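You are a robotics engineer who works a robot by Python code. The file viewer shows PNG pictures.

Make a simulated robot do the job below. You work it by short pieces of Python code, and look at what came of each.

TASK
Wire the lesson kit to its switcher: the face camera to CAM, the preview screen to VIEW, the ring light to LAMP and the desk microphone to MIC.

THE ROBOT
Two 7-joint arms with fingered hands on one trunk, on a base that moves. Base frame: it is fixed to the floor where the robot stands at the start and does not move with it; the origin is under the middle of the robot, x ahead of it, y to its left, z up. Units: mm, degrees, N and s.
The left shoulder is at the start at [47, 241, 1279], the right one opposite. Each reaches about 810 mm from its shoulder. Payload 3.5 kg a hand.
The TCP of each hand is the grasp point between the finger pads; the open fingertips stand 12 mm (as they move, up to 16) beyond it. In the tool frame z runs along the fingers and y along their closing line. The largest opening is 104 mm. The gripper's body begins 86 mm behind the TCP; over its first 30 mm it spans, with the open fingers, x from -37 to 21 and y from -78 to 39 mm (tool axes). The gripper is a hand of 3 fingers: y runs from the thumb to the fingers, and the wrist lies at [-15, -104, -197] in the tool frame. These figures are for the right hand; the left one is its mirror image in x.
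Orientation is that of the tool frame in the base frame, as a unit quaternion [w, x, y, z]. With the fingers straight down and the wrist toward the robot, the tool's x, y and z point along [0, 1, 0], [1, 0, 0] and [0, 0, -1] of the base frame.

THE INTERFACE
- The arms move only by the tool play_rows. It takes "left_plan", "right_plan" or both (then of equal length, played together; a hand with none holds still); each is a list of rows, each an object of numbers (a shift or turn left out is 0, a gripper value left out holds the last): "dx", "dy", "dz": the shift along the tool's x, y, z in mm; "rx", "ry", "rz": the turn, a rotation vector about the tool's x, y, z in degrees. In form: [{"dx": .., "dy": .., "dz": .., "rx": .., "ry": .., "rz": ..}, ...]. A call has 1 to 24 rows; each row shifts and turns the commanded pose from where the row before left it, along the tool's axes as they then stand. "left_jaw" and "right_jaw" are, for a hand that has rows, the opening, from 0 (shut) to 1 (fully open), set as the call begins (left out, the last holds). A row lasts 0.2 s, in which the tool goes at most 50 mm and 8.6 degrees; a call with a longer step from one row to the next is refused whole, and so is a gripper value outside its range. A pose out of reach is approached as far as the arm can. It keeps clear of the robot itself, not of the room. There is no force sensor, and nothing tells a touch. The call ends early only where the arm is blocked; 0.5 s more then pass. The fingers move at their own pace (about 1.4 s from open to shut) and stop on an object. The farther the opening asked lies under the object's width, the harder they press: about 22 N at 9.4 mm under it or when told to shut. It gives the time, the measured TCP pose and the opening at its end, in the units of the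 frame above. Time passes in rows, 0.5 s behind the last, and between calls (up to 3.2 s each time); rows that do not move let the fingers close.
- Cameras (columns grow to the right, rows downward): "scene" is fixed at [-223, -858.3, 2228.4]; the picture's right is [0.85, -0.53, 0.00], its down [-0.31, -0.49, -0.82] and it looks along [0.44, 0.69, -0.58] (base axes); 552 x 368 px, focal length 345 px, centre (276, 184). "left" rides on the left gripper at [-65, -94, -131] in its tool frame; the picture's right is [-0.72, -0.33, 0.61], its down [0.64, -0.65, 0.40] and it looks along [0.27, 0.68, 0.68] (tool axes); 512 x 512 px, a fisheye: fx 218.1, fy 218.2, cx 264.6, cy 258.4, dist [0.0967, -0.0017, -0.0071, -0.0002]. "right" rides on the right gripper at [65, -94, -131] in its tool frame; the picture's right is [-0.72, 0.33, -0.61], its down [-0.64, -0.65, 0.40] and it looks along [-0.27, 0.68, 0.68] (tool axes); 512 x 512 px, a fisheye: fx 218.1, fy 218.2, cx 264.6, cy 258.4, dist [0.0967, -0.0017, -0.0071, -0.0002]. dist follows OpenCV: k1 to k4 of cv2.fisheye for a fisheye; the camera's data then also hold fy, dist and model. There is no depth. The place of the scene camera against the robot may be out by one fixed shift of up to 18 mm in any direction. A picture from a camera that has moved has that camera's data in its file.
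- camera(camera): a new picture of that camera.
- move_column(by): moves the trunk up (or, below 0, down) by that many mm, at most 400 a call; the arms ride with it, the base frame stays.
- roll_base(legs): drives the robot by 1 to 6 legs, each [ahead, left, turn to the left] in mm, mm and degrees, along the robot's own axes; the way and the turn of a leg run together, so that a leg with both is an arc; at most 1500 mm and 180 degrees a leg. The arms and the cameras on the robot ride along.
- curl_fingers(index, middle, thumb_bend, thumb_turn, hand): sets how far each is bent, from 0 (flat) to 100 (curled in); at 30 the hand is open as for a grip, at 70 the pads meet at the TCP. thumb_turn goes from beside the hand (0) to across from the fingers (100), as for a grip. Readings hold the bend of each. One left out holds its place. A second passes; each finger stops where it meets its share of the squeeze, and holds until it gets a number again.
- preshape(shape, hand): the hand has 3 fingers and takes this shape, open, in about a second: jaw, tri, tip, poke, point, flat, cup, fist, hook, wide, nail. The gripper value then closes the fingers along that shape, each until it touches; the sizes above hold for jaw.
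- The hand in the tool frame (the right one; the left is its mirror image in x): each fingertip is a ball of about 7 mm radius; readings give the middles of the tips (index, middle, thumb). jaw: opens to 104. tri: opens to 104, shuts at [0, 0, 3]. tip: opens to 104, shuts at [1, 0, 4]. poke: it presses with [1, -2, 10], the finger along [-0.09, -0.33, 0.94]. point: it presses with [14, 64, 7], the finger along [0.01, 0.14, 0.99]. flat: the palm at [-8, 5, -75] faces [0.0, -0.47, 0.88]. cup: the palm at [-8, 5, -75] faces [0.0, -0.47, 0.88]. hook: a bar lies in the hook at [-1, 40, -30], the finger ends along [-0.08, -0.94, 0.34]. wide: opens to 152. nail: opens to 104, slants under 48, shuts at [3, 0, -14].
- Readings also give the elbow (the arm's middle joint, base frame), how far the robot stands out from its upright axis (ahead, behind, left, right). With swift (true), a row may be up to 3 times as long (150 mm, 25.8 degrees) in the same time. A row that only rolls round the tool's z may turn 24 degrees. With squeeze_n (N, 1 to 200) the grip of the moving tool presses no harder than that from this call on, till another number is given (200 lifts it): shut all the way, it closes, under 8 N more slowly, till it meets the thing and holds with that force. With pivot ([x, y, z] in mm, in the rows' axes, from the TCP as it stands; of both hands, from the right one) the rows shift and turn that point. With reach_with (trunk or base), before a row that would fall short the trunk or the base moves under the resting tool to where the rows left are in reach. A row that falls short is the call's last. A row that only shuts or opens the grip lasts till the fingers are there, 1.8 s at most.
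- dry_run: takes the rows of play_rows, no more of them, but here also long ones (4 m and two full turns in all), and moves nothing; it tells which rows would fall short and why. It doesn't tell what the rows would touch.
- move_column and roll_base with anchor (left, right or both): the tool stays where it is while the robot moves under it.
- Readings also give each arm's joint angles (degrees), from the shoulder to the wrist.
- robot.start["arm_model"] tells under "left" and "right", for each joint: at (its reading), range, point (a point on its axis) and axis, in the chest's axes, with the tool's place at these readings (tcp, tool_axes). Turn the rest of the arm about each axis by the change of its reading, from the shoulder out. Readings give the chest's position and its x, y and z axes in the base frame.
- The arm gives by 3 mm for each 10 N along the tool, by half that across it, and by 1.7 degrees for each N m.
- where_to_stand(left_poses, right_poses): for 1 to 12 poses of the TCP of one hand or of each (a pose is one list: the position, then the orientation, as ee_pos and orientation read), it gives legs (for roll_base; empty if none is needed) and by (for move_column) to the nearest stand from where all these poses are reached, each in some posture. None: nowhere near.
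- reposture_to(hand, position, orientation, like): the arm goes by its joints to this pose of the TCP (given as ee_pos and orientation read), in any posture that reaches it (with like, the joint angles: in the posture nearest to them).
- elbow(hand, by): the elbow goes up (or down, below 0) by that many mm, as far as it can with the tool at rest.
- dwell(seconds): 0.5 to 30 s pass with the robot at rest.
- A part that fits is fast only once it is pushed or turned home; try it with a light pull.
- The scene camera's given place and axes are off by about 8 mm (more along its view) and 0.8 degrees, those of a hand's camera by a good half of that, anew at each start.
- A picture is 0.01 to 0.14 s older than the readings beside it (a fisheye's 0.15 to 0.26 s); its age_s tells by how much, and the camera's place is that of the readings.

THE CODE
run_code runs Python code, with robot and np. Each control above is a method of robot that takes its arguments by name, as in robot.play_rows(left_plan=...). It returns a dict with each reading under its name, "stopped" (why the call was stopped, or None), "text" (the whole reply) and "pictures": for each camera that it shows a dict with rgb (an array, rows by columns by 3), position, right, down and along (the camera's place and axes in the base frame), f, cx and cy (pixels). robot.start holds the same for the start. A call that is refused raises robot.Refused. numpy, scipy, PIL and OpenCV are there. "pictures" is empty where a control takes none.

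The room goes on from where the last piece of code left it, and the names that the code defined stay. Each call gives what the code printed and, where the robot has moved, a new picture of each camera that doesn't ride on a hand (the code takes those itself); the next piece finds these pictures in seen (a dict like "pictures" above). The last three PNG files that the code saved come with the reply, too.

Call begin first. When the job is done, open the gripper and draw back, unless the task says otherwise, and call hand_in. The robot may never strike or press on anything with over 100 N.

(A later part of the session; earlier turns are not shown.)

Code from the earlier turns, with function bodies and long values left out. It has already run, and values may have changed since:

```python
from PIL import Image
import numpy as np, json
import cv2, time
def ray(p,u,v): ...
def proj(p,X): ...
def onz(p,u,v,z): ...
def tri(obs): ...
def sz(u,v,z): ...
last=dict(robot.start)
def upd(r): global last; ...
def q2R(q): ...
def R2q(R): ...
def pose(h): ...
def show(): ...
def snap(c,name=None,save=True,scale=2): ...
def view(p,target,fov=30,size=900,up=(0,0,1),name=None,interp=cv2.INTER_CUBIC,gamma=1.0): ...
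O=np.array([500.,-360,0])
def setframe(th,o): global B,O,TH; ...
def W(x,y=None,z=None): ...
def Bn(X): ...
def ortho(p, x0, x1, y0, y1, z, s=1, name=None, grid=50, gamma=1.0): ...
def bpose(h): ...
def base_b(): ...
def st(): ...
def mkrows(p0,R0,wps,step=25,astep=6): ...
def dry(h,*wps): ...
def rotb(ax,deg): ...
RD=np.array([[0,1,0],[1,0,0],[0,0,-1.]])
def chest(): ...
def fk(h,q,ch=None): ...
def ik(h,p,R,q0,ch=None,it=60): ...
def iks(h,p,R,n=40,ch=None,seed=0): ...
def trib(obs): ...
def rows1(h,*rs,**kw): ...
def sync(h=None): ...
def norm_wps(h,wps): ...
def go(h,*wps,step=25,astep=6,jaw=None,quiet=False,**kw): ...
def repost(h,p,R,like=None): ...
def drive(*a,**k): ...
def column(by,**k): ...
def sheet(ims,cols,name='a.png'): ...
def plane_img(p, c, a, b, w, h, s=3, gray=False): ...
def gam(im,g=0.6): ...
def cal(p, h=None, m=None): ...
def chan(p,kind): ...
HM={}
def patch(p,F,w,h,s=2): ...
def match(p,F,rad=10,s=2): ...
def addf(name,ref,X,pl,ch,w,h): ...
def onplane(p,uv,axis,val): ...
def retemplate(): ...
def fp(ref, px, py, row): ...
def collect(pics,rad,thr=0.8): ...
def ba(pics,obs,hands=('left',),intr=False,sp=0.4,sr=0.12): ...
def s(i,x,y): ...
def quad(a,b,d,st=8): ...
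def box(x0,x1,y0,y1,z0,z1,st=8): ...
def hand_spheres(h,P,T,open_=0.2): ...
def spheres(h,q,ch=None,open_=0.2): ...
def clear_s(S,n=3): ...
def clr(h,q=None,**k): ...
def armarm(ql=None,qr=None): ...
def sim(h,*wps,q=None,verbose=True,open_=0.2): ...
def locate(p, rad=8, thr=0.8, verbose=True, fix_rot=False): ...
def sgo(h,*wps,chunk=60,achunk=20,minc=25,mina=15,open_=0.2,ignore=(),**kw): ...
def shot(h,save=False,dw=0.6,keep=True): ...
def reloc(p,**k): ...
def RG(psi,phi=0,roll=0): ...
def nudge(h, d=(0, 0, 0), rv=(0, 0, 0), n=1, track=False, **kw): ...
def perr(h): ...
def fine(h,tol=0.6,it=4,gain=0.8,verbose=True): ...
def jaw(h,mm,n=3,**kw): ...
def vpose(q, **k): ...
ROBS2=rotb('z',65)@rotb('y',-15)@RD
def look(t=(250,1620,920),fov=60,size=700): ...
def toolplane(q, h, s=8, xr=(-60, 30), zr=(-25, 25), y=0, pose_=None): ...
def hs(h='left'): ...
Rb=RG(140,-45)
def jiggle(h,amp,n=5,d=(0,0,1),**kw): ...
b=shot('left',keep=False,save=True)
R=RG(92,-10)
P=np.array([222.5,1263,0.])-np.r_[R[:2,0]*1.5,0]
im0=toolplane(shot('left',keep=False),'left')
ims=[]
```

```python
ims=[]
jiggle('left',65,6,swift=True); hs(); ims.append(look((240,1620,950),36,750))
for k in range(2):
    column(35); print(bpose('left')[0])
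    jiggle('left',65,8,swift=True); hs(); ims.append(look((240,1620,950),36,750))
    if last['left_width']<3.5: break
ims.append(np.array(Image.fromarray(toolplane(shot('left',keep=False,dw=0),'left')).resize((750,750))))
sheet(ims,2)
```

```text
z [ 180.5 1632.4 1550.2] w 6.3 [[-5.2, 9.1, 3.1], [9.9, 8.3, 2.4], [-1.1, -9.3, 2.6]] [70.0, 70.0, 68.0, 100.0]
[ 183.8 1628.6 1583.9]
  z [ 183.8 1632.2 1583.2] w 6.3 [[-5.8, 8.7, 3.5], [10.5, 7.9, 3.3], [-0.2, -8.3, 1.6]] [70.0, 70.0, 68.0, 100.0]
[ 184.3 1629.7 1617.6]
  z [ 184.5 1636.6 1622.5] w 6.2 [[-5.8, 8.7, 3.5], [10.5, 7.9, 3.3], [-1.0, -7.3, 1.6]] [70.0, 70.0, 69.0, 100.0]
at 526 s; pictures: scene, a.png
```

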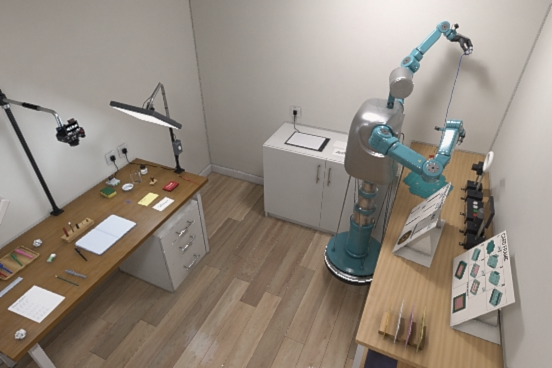

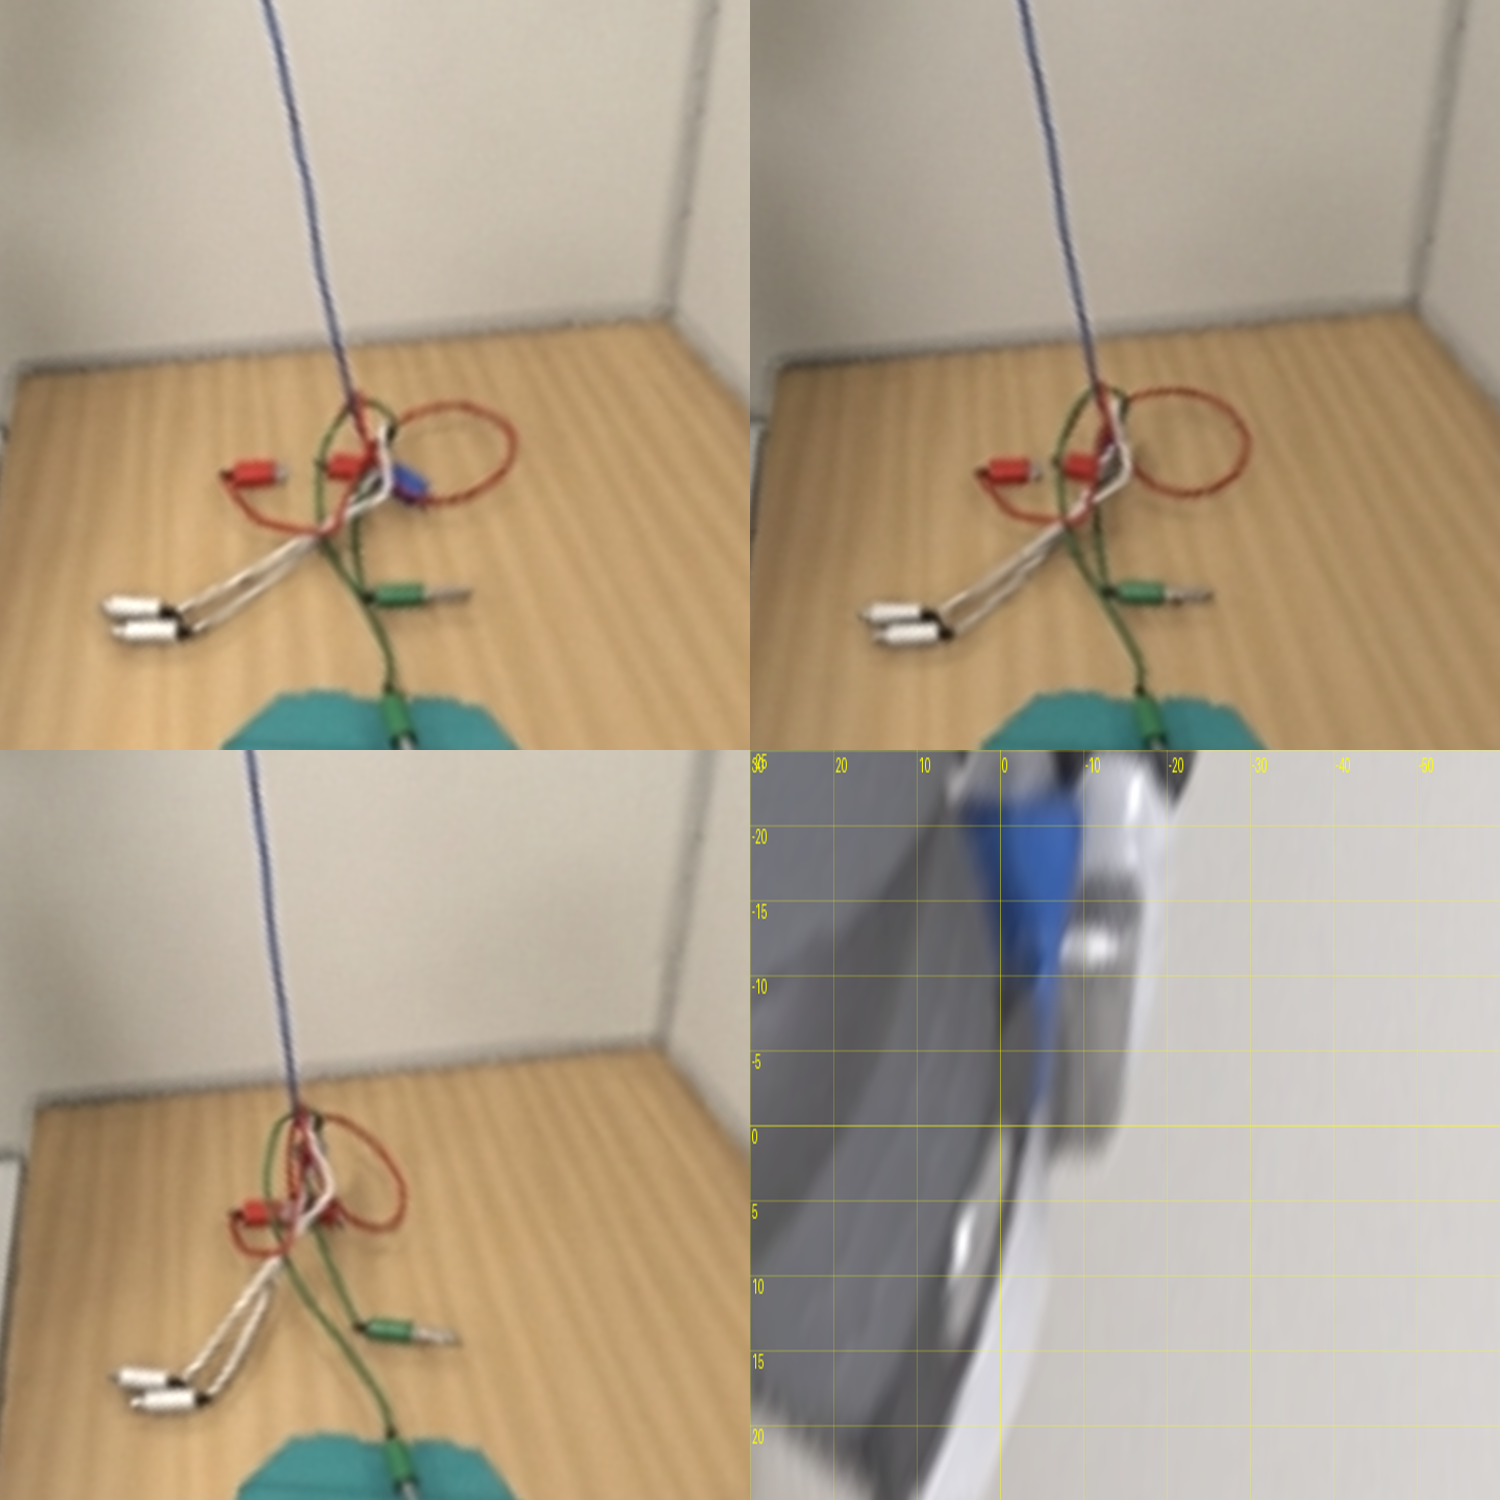

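```python
column(-70)
sgo('right',([200,980,1260],rotb('z',55)@rotb('y',-15)@RD),chunk=120)
w=[([200,1560,1450],RG(135,-45)),([200,1400,1250],RG(100,-40)),([210,1280,1030],RG(80,-20)),([220,1220,900],RG(80,-5))]
sim('left',*w)
sgo('left',*w,step=15,astep=4,chunk=90,ignore=('table',)); hs()
go('left',([220,1220,868],RG(80,-5)),step=5); hs()
jaw('left',28,n=4)
go('left',([220,1220,940],RG(80,-5)),step=12)
r=upd(robot.elbow(hand='left',by=150)); print(last['left_joint angles'],Bn(last['left_elbow']),bpose('left')[0]); sync('left')
sgo('left',([250,1450,1000],RG(90)),([260,1680,980],RG(90)),chunk=120)
b=shot('left',keep=False,save=True)
ortho(b,40,360,1420,1740,862,4.4,'a.png',50)
```

```text
right at [ 202.2  981.2 1259.3] err [ 2.2  1.2 -0.7] w 16.0 q [78.4, 36.6, -36.5, 128.0, 80.2, -86.8, 27.2] min clear (100, 'card', 'upper')
[ 200. 1560. 1450.] ok q [24, 100, 34, 89, 97, -88, 65] margin 27 clear (163, 'wall', 'palm2') arms (404, 'upper', 'cam')
[ 200. 1400. 1250.] ok q [20, 63, 32, 122, 92, -92, 53] margin 22 clear (189, 'wall', 'upper') arms (393, 'thumb2', 'finger')
[ 210. 1280. 1030.] ok q [13, 50, -6, 133, 57, -78, 37] margin 11 clear (121, 'camhead', 'knuckle') arms (281, 'cam', 'finger')
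[ 220. 1220.  900.] ok q [13, 35, -32, 125, 18, -76, 37] margin 19 clear (59, 'table', 'finger') arms (271, 'cam', 'finger')
left at [ 192.3 1597.6 1499.1] err [ 1.6  2.7 -0.7] [-0.2 -0.  -0.3] w 5.4 q [17.0, 110.8, 37.2, 71.2, 103.6, -87.4, 55.9]
left at [ 202.3 1508.9 1382.3] err [ 2.3  2.2 -1. ] [-0.4 -0.  -0.1] w 5.2 q [26.2, 85.4, 35.2, 102.8, 94.3, -91.8, 62.7]
left at [ 202.3 1455.3 1315.3] err [ 2.3  1.9 -1.4] [-0.1  0.1 -0.1] w 5.2 q [23.5, 73.1, 35.5, 113.9, 93.1, -93.1, 58.6]
left at [ 220.2 1219.6  900.3] err [ 0.2 -0.4  0.3] w 6.1 q [13.5, 35.8, -32.6, 124.3, 19.1, -74.8, 37.6] min clear (89, 'cab', 'upper')
  z [ 220.2 1219.6  900.3] w 6.1 [[-5.7, 8.4, 1.9], [11.6, 8.4, 3.0], [-0.1, -8.1, 2.2]] [70.0, 70.0, 68.0, 100.0]
left at [ 219.8 1222.1  867.2] err [-0.2  2.1 -0.8] [-0.3  0.  -0.1] w 6.5 q [11.0, 35.2, -33.7, 119.8, 16.5, -68.9, 36.9]
  z [ 219.8 1222.1  867.2] w 6.5 [[-5.7, 8.5, 2.7], [9.8, 7.9, 3.1], [-0.1, -8.1, 2.2]] [70.0, 70.0, 68.0, 100.0]
left at [ 218.1 1220.7  940.4] err [-1.9  0.7  0.4] [-0.3  0.  -0.1] w 28.8 q [16.9, 36.1, -30.6, 129.5, 22.7, -82.4, 38.2]
[65.9, 56.5, -90.1, 129.4, 27.7, -64.4, 76.9] [  25.  1531.6 1188.5] [ 220.2 1219.5  940.1]
left at [ 249.8 1451.4  997.2] err [-0.2  1.4 -2.8] [-0.  -0.  -0.1] w 28.8 q [70.9, 86.1, -82.2, 118.8, 54.7, -48.0, 46.1]
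left at [ 260.9 1682.9  978. ] err [ 0.9  2.9 -2. ] [-0.1 -0.1 -0.1] w 28.8 q [65.6, 84.4, -78.4, 67.7, 111.5, -39.0, -28.0]
left at [ 260.9 1682.9  978. ] err [ 0.9  2.9 -2. ] w 28.8 q [65.6, 84.4, -78.4, 67.7, 111.5, -39.0, -28.0] min clear (98, 'wall', 'wrist')
at 560 s; pictures: scene, left.png, a.png
```

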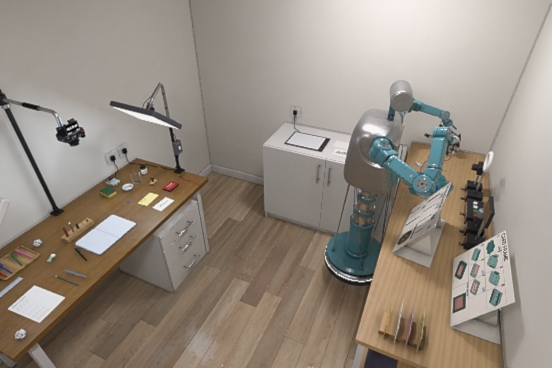

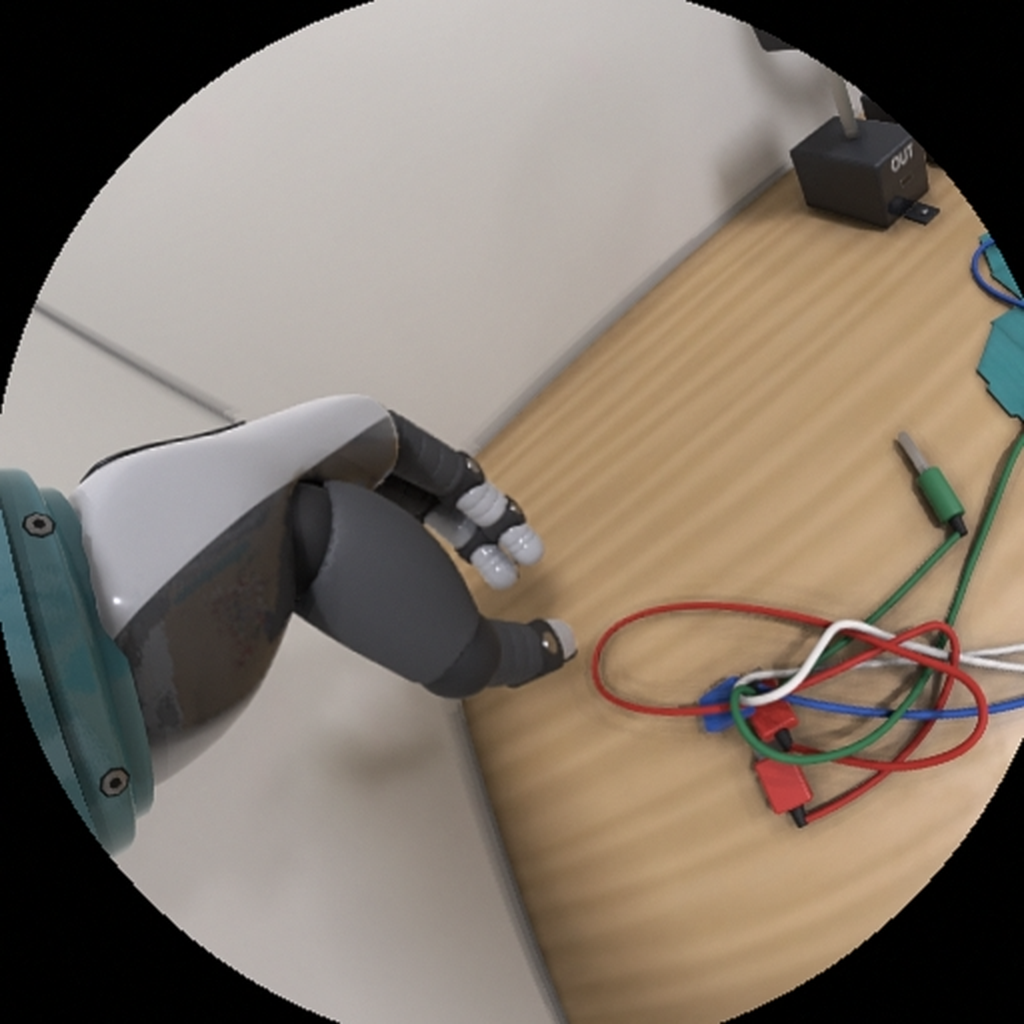

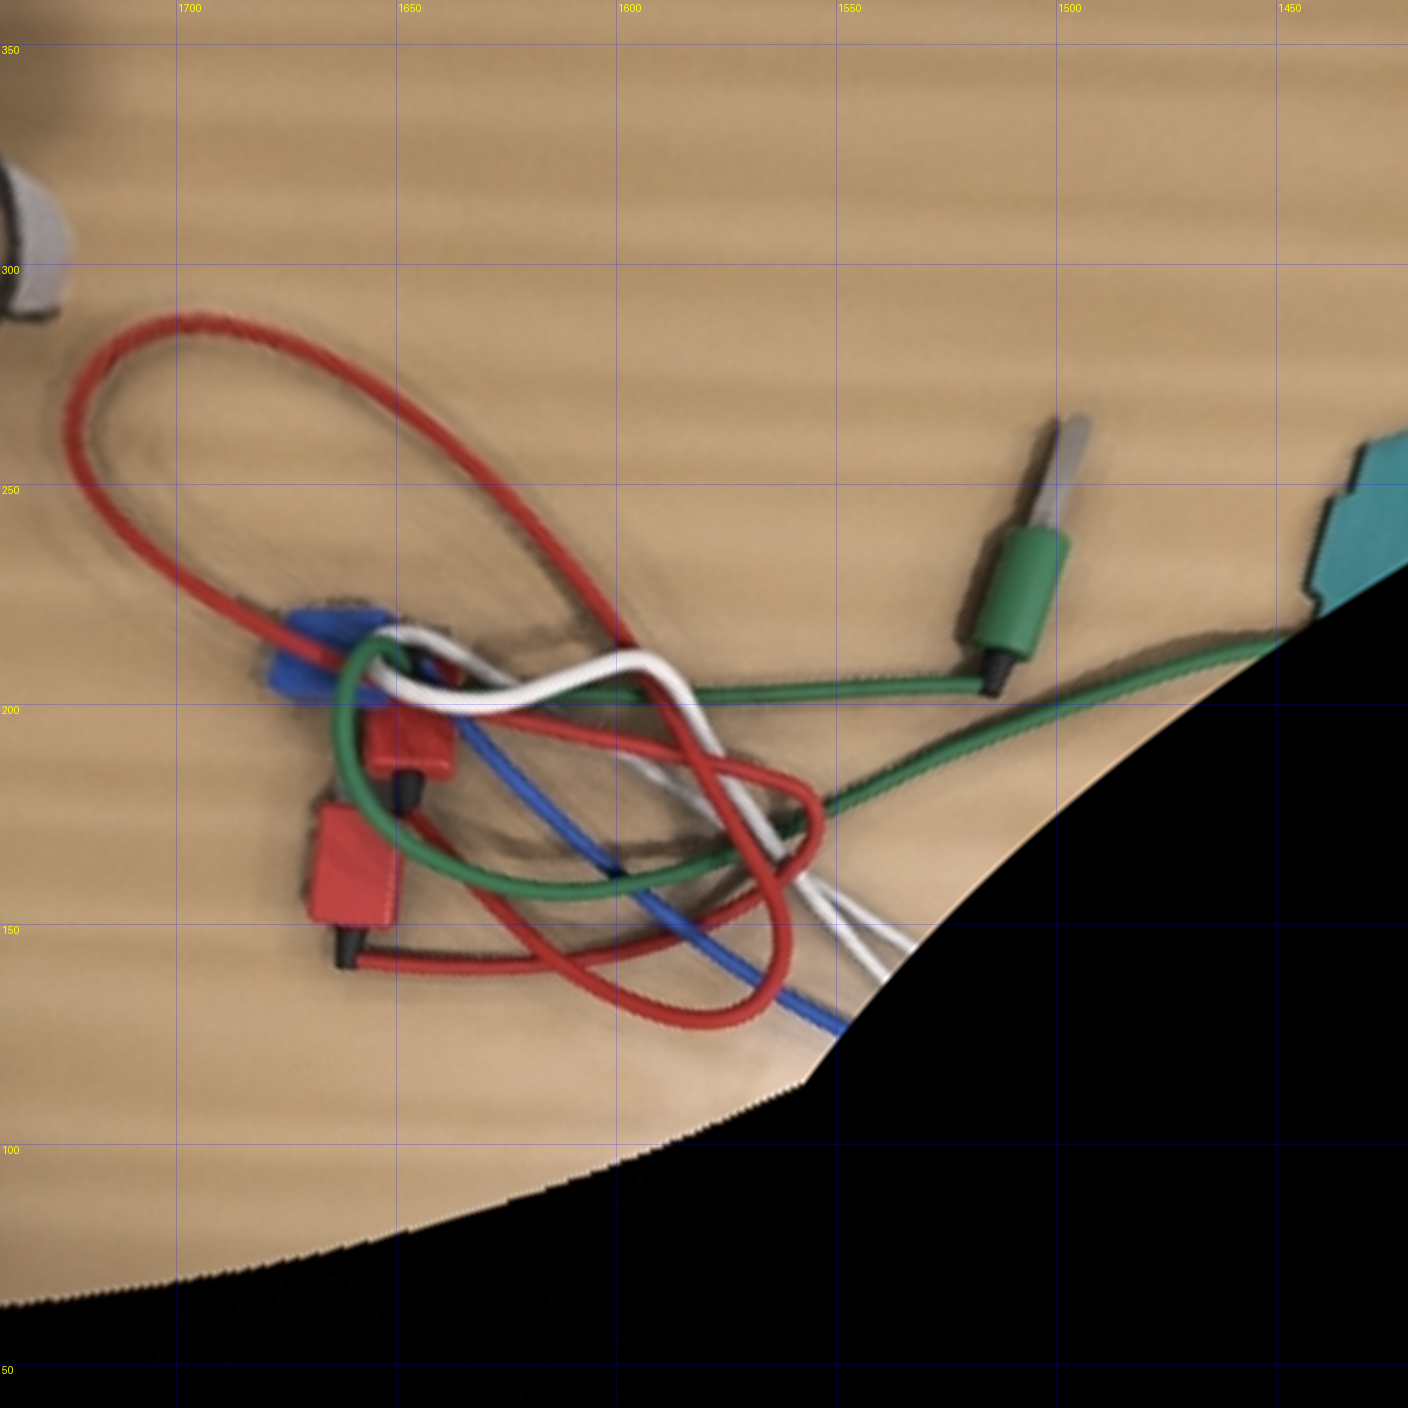

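```python
K1=b
sgo('left',([330,1670,960],RG(110,0)),chunk=120); K2=shot('left',keep=False)
sgo('left',([290,1720,960],RG(90,-10,15)),chunk=120); K3=shot('left',keep=False)
sgo('left',([290,1600,950],RG(150,0)),chunk=120); K4=shot('left',keep=False)
VW=[view(q,W(205,1630,875),50,750,up=W(1,0,0)-O if q is K1 else (0,0,1)) for q in (K1,K2,K3,K4)]
sheet([v['rgb'] for v in VW],2)
```

```text
left at [ 296.2 1677.9  969.7] err [ 1.2  2.9 -0.3] [ 0.2  0.1 -0.1] w 28.8 q [67.9, 78.9, -79.6, 66.1, 95.2, -36.8, -5.9]
left at [ 331.4 1672.9  961.3] err [1.4 2.9 1.3] [-0.1  0.1 -0. ] w 28.8 q [70.4, 71.7, -80.8, 61.1, 81.8, -38.2, 13.5]
left at [ 331.4 1672.9  961.3] err [1.4 2.9 1.3] w 28.8 q [70.4, 71.7, -80.8, 61.1, 81.8, -38.2, 13.5] min clear (120, 'table', 'finger')
: [[0.5398, -0.8384, -0.0752], [0.8408, 0.5414, 0.0002], [0.0405, -0.0634, 0.9972]]
left at [ 304.6 1702.4  959.4] err [ 14.6 -17.6  -0.6] [ 4.8 -5.   6.8] w 28.8 q [75.2, 52.8, -69.8, 10.4, 105.6, -61.3, -41.5]
Traceback (most recent call last):
  File "code58", line 4, in <module>
    sgo('left',([290,1720,960],RG(90,-10,15)),chunk=120); K3=shot('left',keep=False)
    ~~~^^^^^^^^^^^^^^^^^^^^^^^^^^^^^^^^^^^^^^^^^^^^^^^^^
  File "code29", line 12, in sgo
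    go(h,(p,R),quiet=True,**kw)
    ~~^^^^^^^^^^^^^^^^^^^^^^^^^
  File "code17", line 25, in go
    if not ok and not kw.get('_soft'): raise RuntimeError('move fell short')
                                       ^^^^^^^^^^^^^^^^^^^^^^^^^^^^^^^^^^^^^
RuntimeError: move fell short
at 564 s; pictures: scene
```

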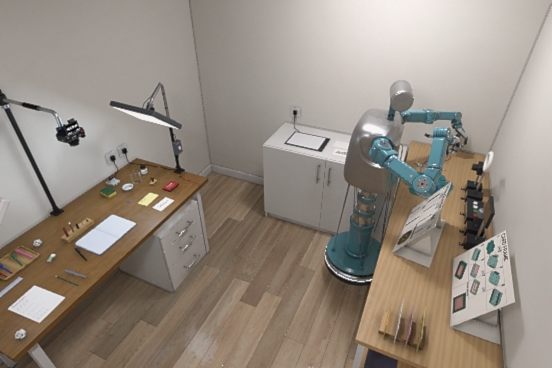

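```python
sgo('left',([230,1690,965],rotb('y',-30)@RD),chunk=120); K3=shot('left',keep=False)
sgo('left',([290,1600,965],RG(150,0)),chunk=120); K4=shot('left',keep=False)
VW=[view(q,W(205,1630,875),50,750,up=W(1,0,0)-O if q is K1 else (0,0,1)) for q in (K1,K2,K3,K4)]
sheet([v['rgb'] for v in VW],2)
print([Bn(v['position']) for v in VW])
```

```text
left at [ 230.2 1688.4  967.1] err [ 0.2 -1.6  2.1] w 28.8 q [-15.5, 49.9, 35.8, 77.3, 102.3, -39.2, -57.5] min clear (81, 'wall', 'wrist')
left at [ 289.6 1598.8  967. ] err [-0.4 -1.2  2. ] w 28.8 q [24.3, 44.2, -0.5, 91.6, 12.9, -91.2, 55.2] min clear (123, 'table', 'thumb2')
[array([ 168.5, 1618.2, 1103.3]), array([ 267. , 1581.5, 1084.3]), array([  89. , 1622.8, 1026. ]), array([ 301.9, 1488.1, 1089.8])]
at 574 s; pictures: scene, a.png
```

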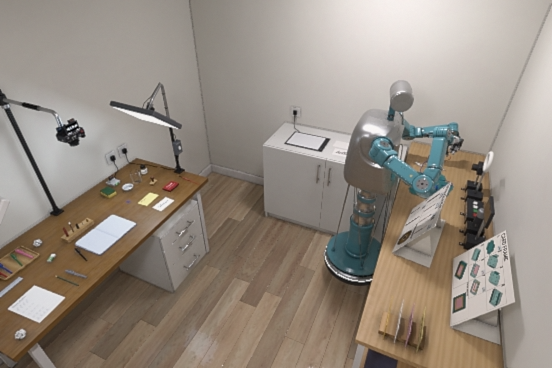

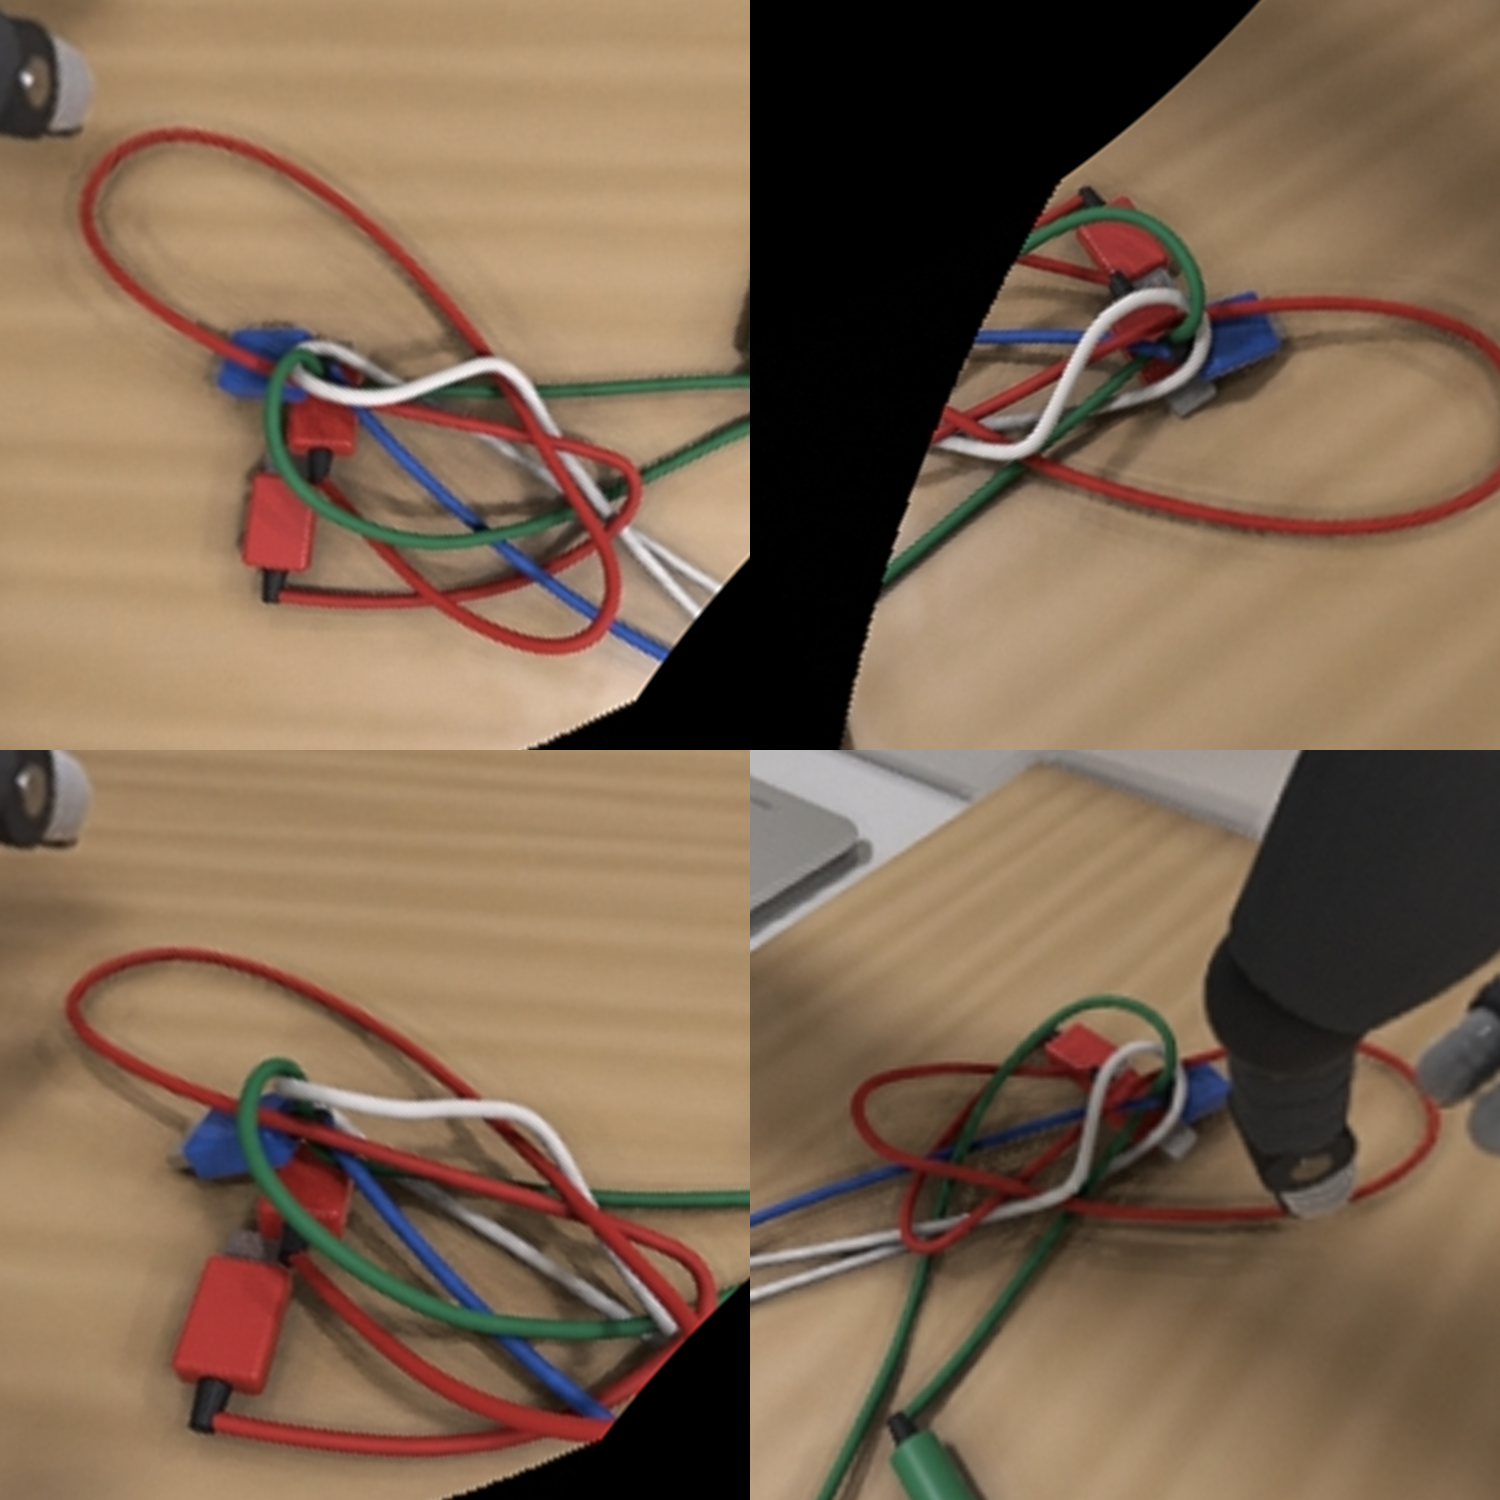

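```python
def colscore(p,col):
    k='cs'+col
    if k not in p:
        a=p['rgb'].astype(np.float32); r,g,b_=a[...,0],a[...,1],a[...,2]; s=a.sum(-1)+30
        v={'red':(r-1.7*g)/s*3+0.3,'green':(g-r)/s*5+0.4,'blue':(b_-r)/s*3+0.4,'white':(np.minimum(b_/(r+10),1)-0.65)*4*np.clip((s-250)/150,0,1)}[col]
        p[k]=np.clip(v,0,1.5).astype(np.float32)
    return p[k]
def cordpt(ref,XY,zref,col,others,z0=851,z1=930):
    o=Bn(ref['position']); d=np.array([XY[0],XY[1],zref])-o
    zs=np.arange(z0,z1,0.5); P=o+d*((zs-o[2])/d[2])[:,None]; sc=np.ones(len(zs))
    for p in others:
        m=proj(p,P@B.T+O).astype(np.float32)
        s=cv2.remap(colscore(p,col),m[None,:,0],m[None,:,1],cv2.INTER_LINEAR)[0]; k=cv2.remap(HM[p['hand']],m[None,:,0],m[None,:,1],cv2.INTER_NEAREST)[0]
        sc*=np.where(k>0,s+0.02,0.3)
    i=sc.argmax(); return P[i],round(float(sc[i]),2)
for xy in [(225,1606),(240,1618),(256,1634),(270,1652),(286,1695),(260,1724),(228,1700)]:
    print(xy,cordpt(K1,xy,862,'red',[K2,K3,K4]))
print('W arch',cordpt(K1,(210,1596),862,'white',[K2,K3,K4]),cordpt(K1,(200,1635),862,'white',[K2,K3,K4]))
print('G loop',cordpt(K1,(190,1661),862,'green',[K2,K3,K4]),cordpt(K1,(163,1638),862,'green',[K2,K3,K4]),cordpt(K1,(158,1610),862,'green',[K2,K3,K4]))
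print('R2 front',cordpt(K1,(128,1580),862,'red',[K2,K3,K4]))
```

```text
(225, 1606) (array([ 224.2, 1606.2,  865.5]), 0.7)
(240, 1618) (array([ 239.9, 1618. ,  862.5]), 0.45)
(256, 1634) (array([ 257.5, 1634.3,  858. ]), 0.4)
(270, 1652) (array([ 273.8, 1653.3,  853. ]), 0.2)
(286, 1695) (array([ 291.4, 1698.5,  851. ]), 0.21)
(260, 1724) (array([ 261.9, 1726.2,  857. ]), 0.18)
(228, 1700) (array([ 226.1, 1697.5,  869.5]), 0.35)
W arch (array([ 206.7, 1597.8,  881. ]), 1.06) (array([ 195.7, 1632.7,  895. ]), 1.03)
G loop (array([ 186.2, 1653.5,  904.5]), 1.36) (array([ 163.6, 1635.7,  890. ]), 1.61) (array([ 158.5, 1610.4,  874. ]), 0.42)
R2 front (array([ 132.8, 1584.5,  890.5]), 0.1)
at 574 s; pictures: none, as the robot has not moved
```

```python
R=RG(42); P=np.array([251,1628,0.])
r=upd(robot.elbow(hand='left',by=100)); sync('left')
jaw('left',20)
sim('left',(P+[0,0,940],R),(P+[0,0,863],R))
sgo('left',(P+[0,0,940],R),(P+[0,0,890],R),ignore=('table',)); fine('left',tol=1.2,it=2)
go('left',(P+[0,0,862.5],R),step=5)
a=shot('left',keep=False)
jaw('left',0,n=6,squeeze_n=12); hs()
go('left',(P+[10,8,900],R),step=8); hs()
b=shot('left',keep=False)
sheet([view(q,q['tcp'],60,750)['rgb'] for q in (a,b)],2)
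```

```text
[ 251. 1628.  940.] ok q [45, 66, -38, 46, 111, -75, -84] margin 40 clear (81, 'wall', 'wrist') arms (404, 'upper', 'cam')
[ 251. 1628.  863.] ok q [50, 54, -40, 21, 108, -75, -100] margin 19 clear (22, 'table', 'finger') arms (395, 'upper', 'cam')
left at [ 264.1 1615.8  947. ] err [ 0.2 -3.2 -1.5] [-0.2 -0.2  0.1] w 18.7 q [28.2, 81.0, -39.2, 76.5, 104.3, -39.6, -31.1]
left at [ 252.5 1624.9  888.2] err [ 1.5 -3.1 -1.8] [-0.1 -0.2 -0. ] w 18.7 q [44.0, 59.0, -34.5, 35.0, 107.3, -73.9, -91.9]
left at [ 252.5 1624.9  888.2] err [ 1.5 -3.1 -1.8] w 18.7 q [44.0, 59.0, -34.5, 35.0, 107.3, -73.9, -91.9] min clear (82, 'wall', 'wrist')
fine left [ 250.1 1626.3  890.6] res [-0.9 -1.7  0.6] [-0.   0.3  0.1] its 1
left at [ 251.1 1626.7  863. ] err [ 0.1 -1.3  0.5] [-0.3  0.2 -0.1] w 18.7 q [51.6, 52.4, -39.1, 17.9, 106.9, -75.5, -101.6]
  z [ 251.3 1627.1  863. ] w 0.0 [[-8.4, -3.8, 2.2], [10.5, 1.1, 2.6], [0.5, -5.8, 3.7]] [71.0, 71.0, 70.0, 100.0]
left at [ 260.5 1635.3  899. ] err [-0.5 -0.7 -1. ] [-0.   0.3 -0. ] w 0.0 q [54.7, 55.1, -39.3, 21.6, 104.8, -78.2, -97.2]
  z [ 260.5 1635.3  899. ] w 0.0 [[-4.6, -1.5, 3.2], [10.5, 1.1, 2.6], [1.6, -5.6, 3.2]] [71.0, 71.0, 70.0, 100.0]
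at 592 s; pictures: scene, a.png
```

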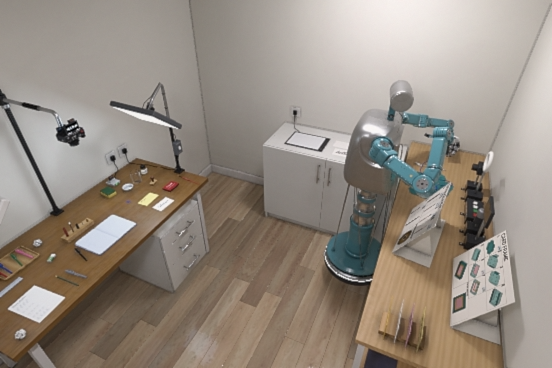

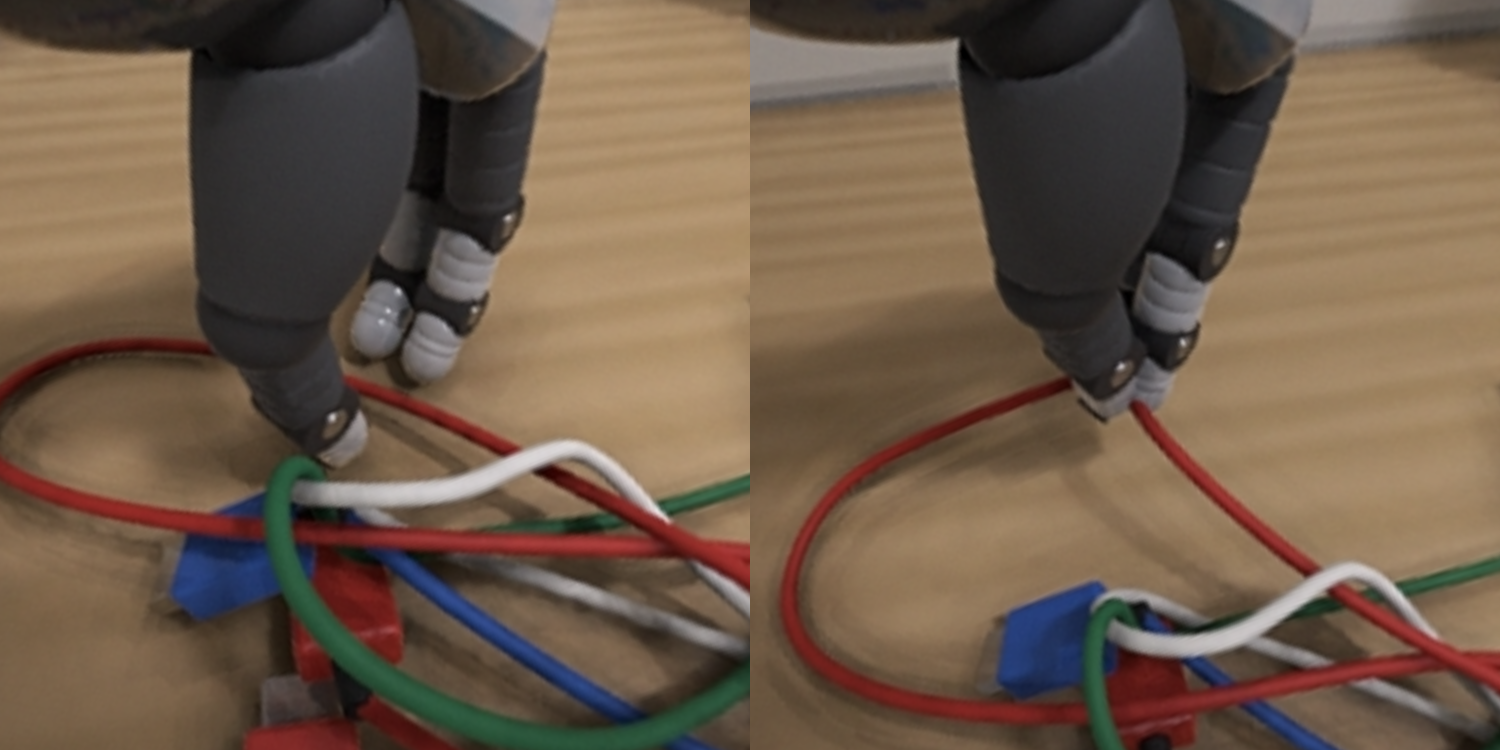

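```python
r=upd(robot.elbow(hand='right',by=120)); sync('right')
sgo('right',([250,1130,1130],ROBS2),chunk=100)
ims=[]
for w in [([310,1660,970],RG(50,20)),([340,1670,1050],RG(55,30)),([350,1670,1120],RG(55,30))]:
    sgo('left',w,step=10,astep=4,chunk=120); hs(); ims.append(look((240,1620,950),42,750))
a=shot('left',keep=False,dw=0); ims.append(view(a,W(230,1630,900),70,750)['rgb'])
sheet(ims,2)
```

```text
right at [ 248.6 1130.2 1130.1] err [-1.4  0.2  0.1] w 16.0 q [96.7, 24.8, -89.7, 109.8, 68.6, -42.9, 30.5] min clear (136, 'card', 'thumb2')
left at [ 311.9 1660.2  971. ] err [1.9 0.2 1. ] w 0.0 q [39.6, 70.3, -34.2, 59.2, 103.3, -51.7, -76.9] min clear (90, 'wall', 'wrist')
  z [ 311.9 1660.2  971. ] w 0.0 [[-4.6, -1.5, 3.2], [10.5, 1.1, 2.6], [1.6, -5.6, 3.2]] [71.0, 71.0, 70.0, 100.0]
left at [ 340.  1668.8 1049.8] err [-0.  -1.2 -0.2] w 0.0 q [45.3, 74.7, -34.9, 70.1, 89.0, -48.0, -61.1] min clear (137, 'wall', 'wrist')
  z [ 340.  1668.8 1049.8] w 0.0 [[-4.6, -1.5, 3.2], [10.5, 1.1, 2.6], [1.6, -5.6, 3.2]] [71.0, 71.0, 70.0, 100.0]
left at [ 350.5 1670.8 1120.4] err [0.5 0.8 0.4] w 0.0 q [57.6, 72.3, -33.3, 67.9, 83.3, -60.6, -59.7] min clear (137, 'wall', 'wrist')
  z [ 350.5 1670.8 1120.4] w 0.0 [[-4.6, -1.5, 3.2], [10.5, 1.1, 2.6], [1.6, -5.6, 3.2]] [71.0, 71.0, 70.0, 100.0]
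at 606 s; pictures: scene, a.png
```

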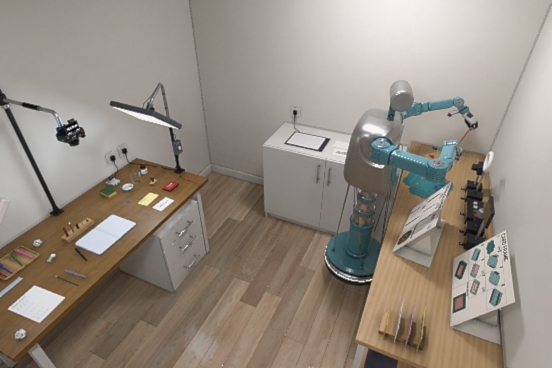

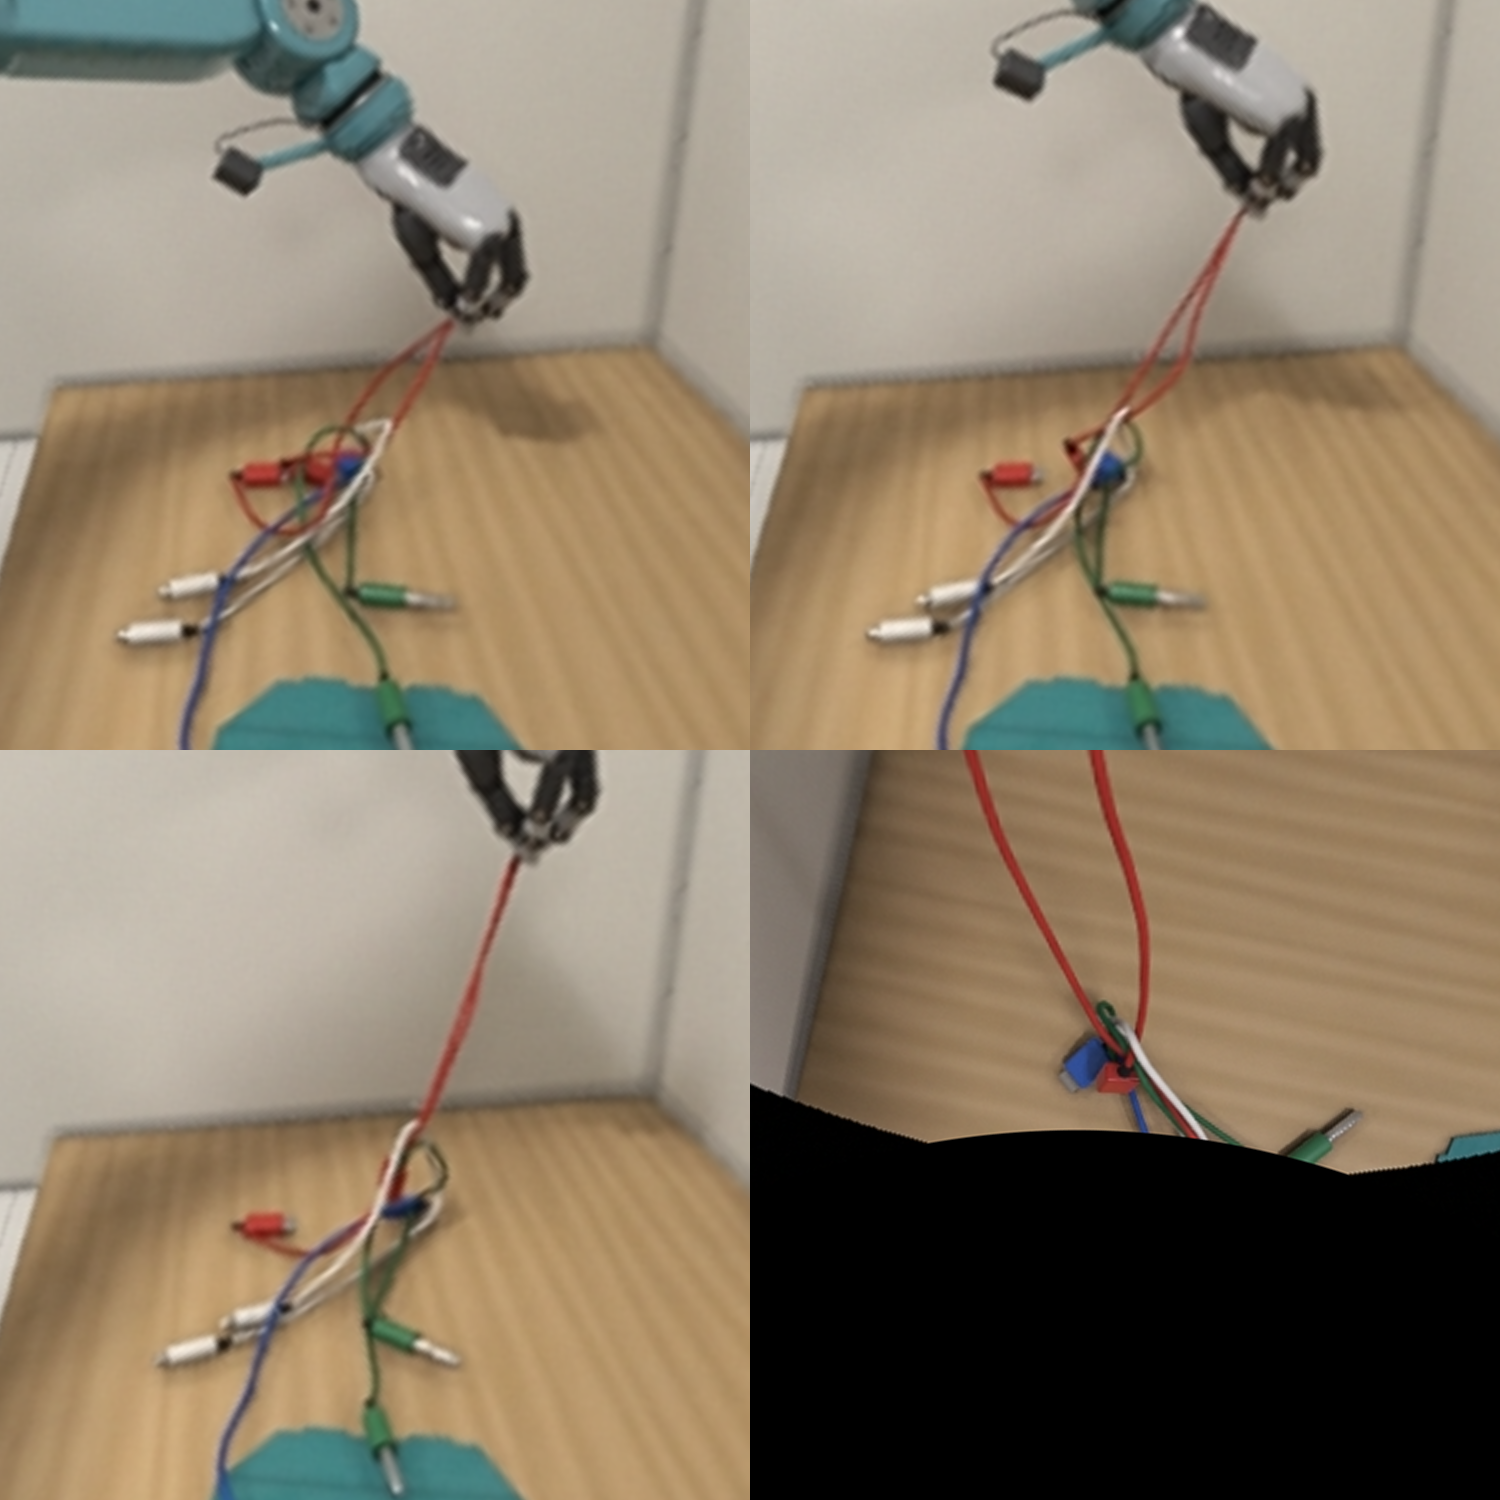

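```python
ims=[]
sgo('left',([345,1680,1150],RG(70,30)),step=10,astep=4,chunk=120)
jiggle('left',48,6); hs(); ims.append(look((260,1620,950),36,750))
a=shot('left',keep=False,dw=0); ims.append(view(a,W(260,1640,930),60,750,up=W(1,0,0)-O)['rgb'])
jiggle('left',65,6,swift=True); hs(); ims.append(look((260,1620,950),36,750))
a=shot('left',keep=False,dw=0); ims.append(view(a,W(260,1640,930),60,750,up=W(1,0,0)-O)['rgb'])
sheet(ims,2)
```

```text
left at [ 346.6 1679.4 1149.5] err [ 1.6 -0.6 -0.5] w 0.0 q [63.7, 73.5, -38.0, 73.5, 69.1, -62.6, -36.3] min clear (155, 'wall', 'thumb2')
  z [ 345.5 1681.4 1148.7] w 0.0 [[-4.6, -1.5, 3.2], [10.5, 1.1, 2.6], [1.6, -5.6, 3.2]] [71.0, 71.0, 70.0, 100.0]
  z [ 342.4 1679.9 1153.2] w 0.0 [[-4.6, -1.5, 3.2], [10.5, 1.1, 2.6], [1.6, -5.6, 3.2]] [71.0, 71.0, 70.0, 100.0]
at 615 s; pictures: scene, a.png
```

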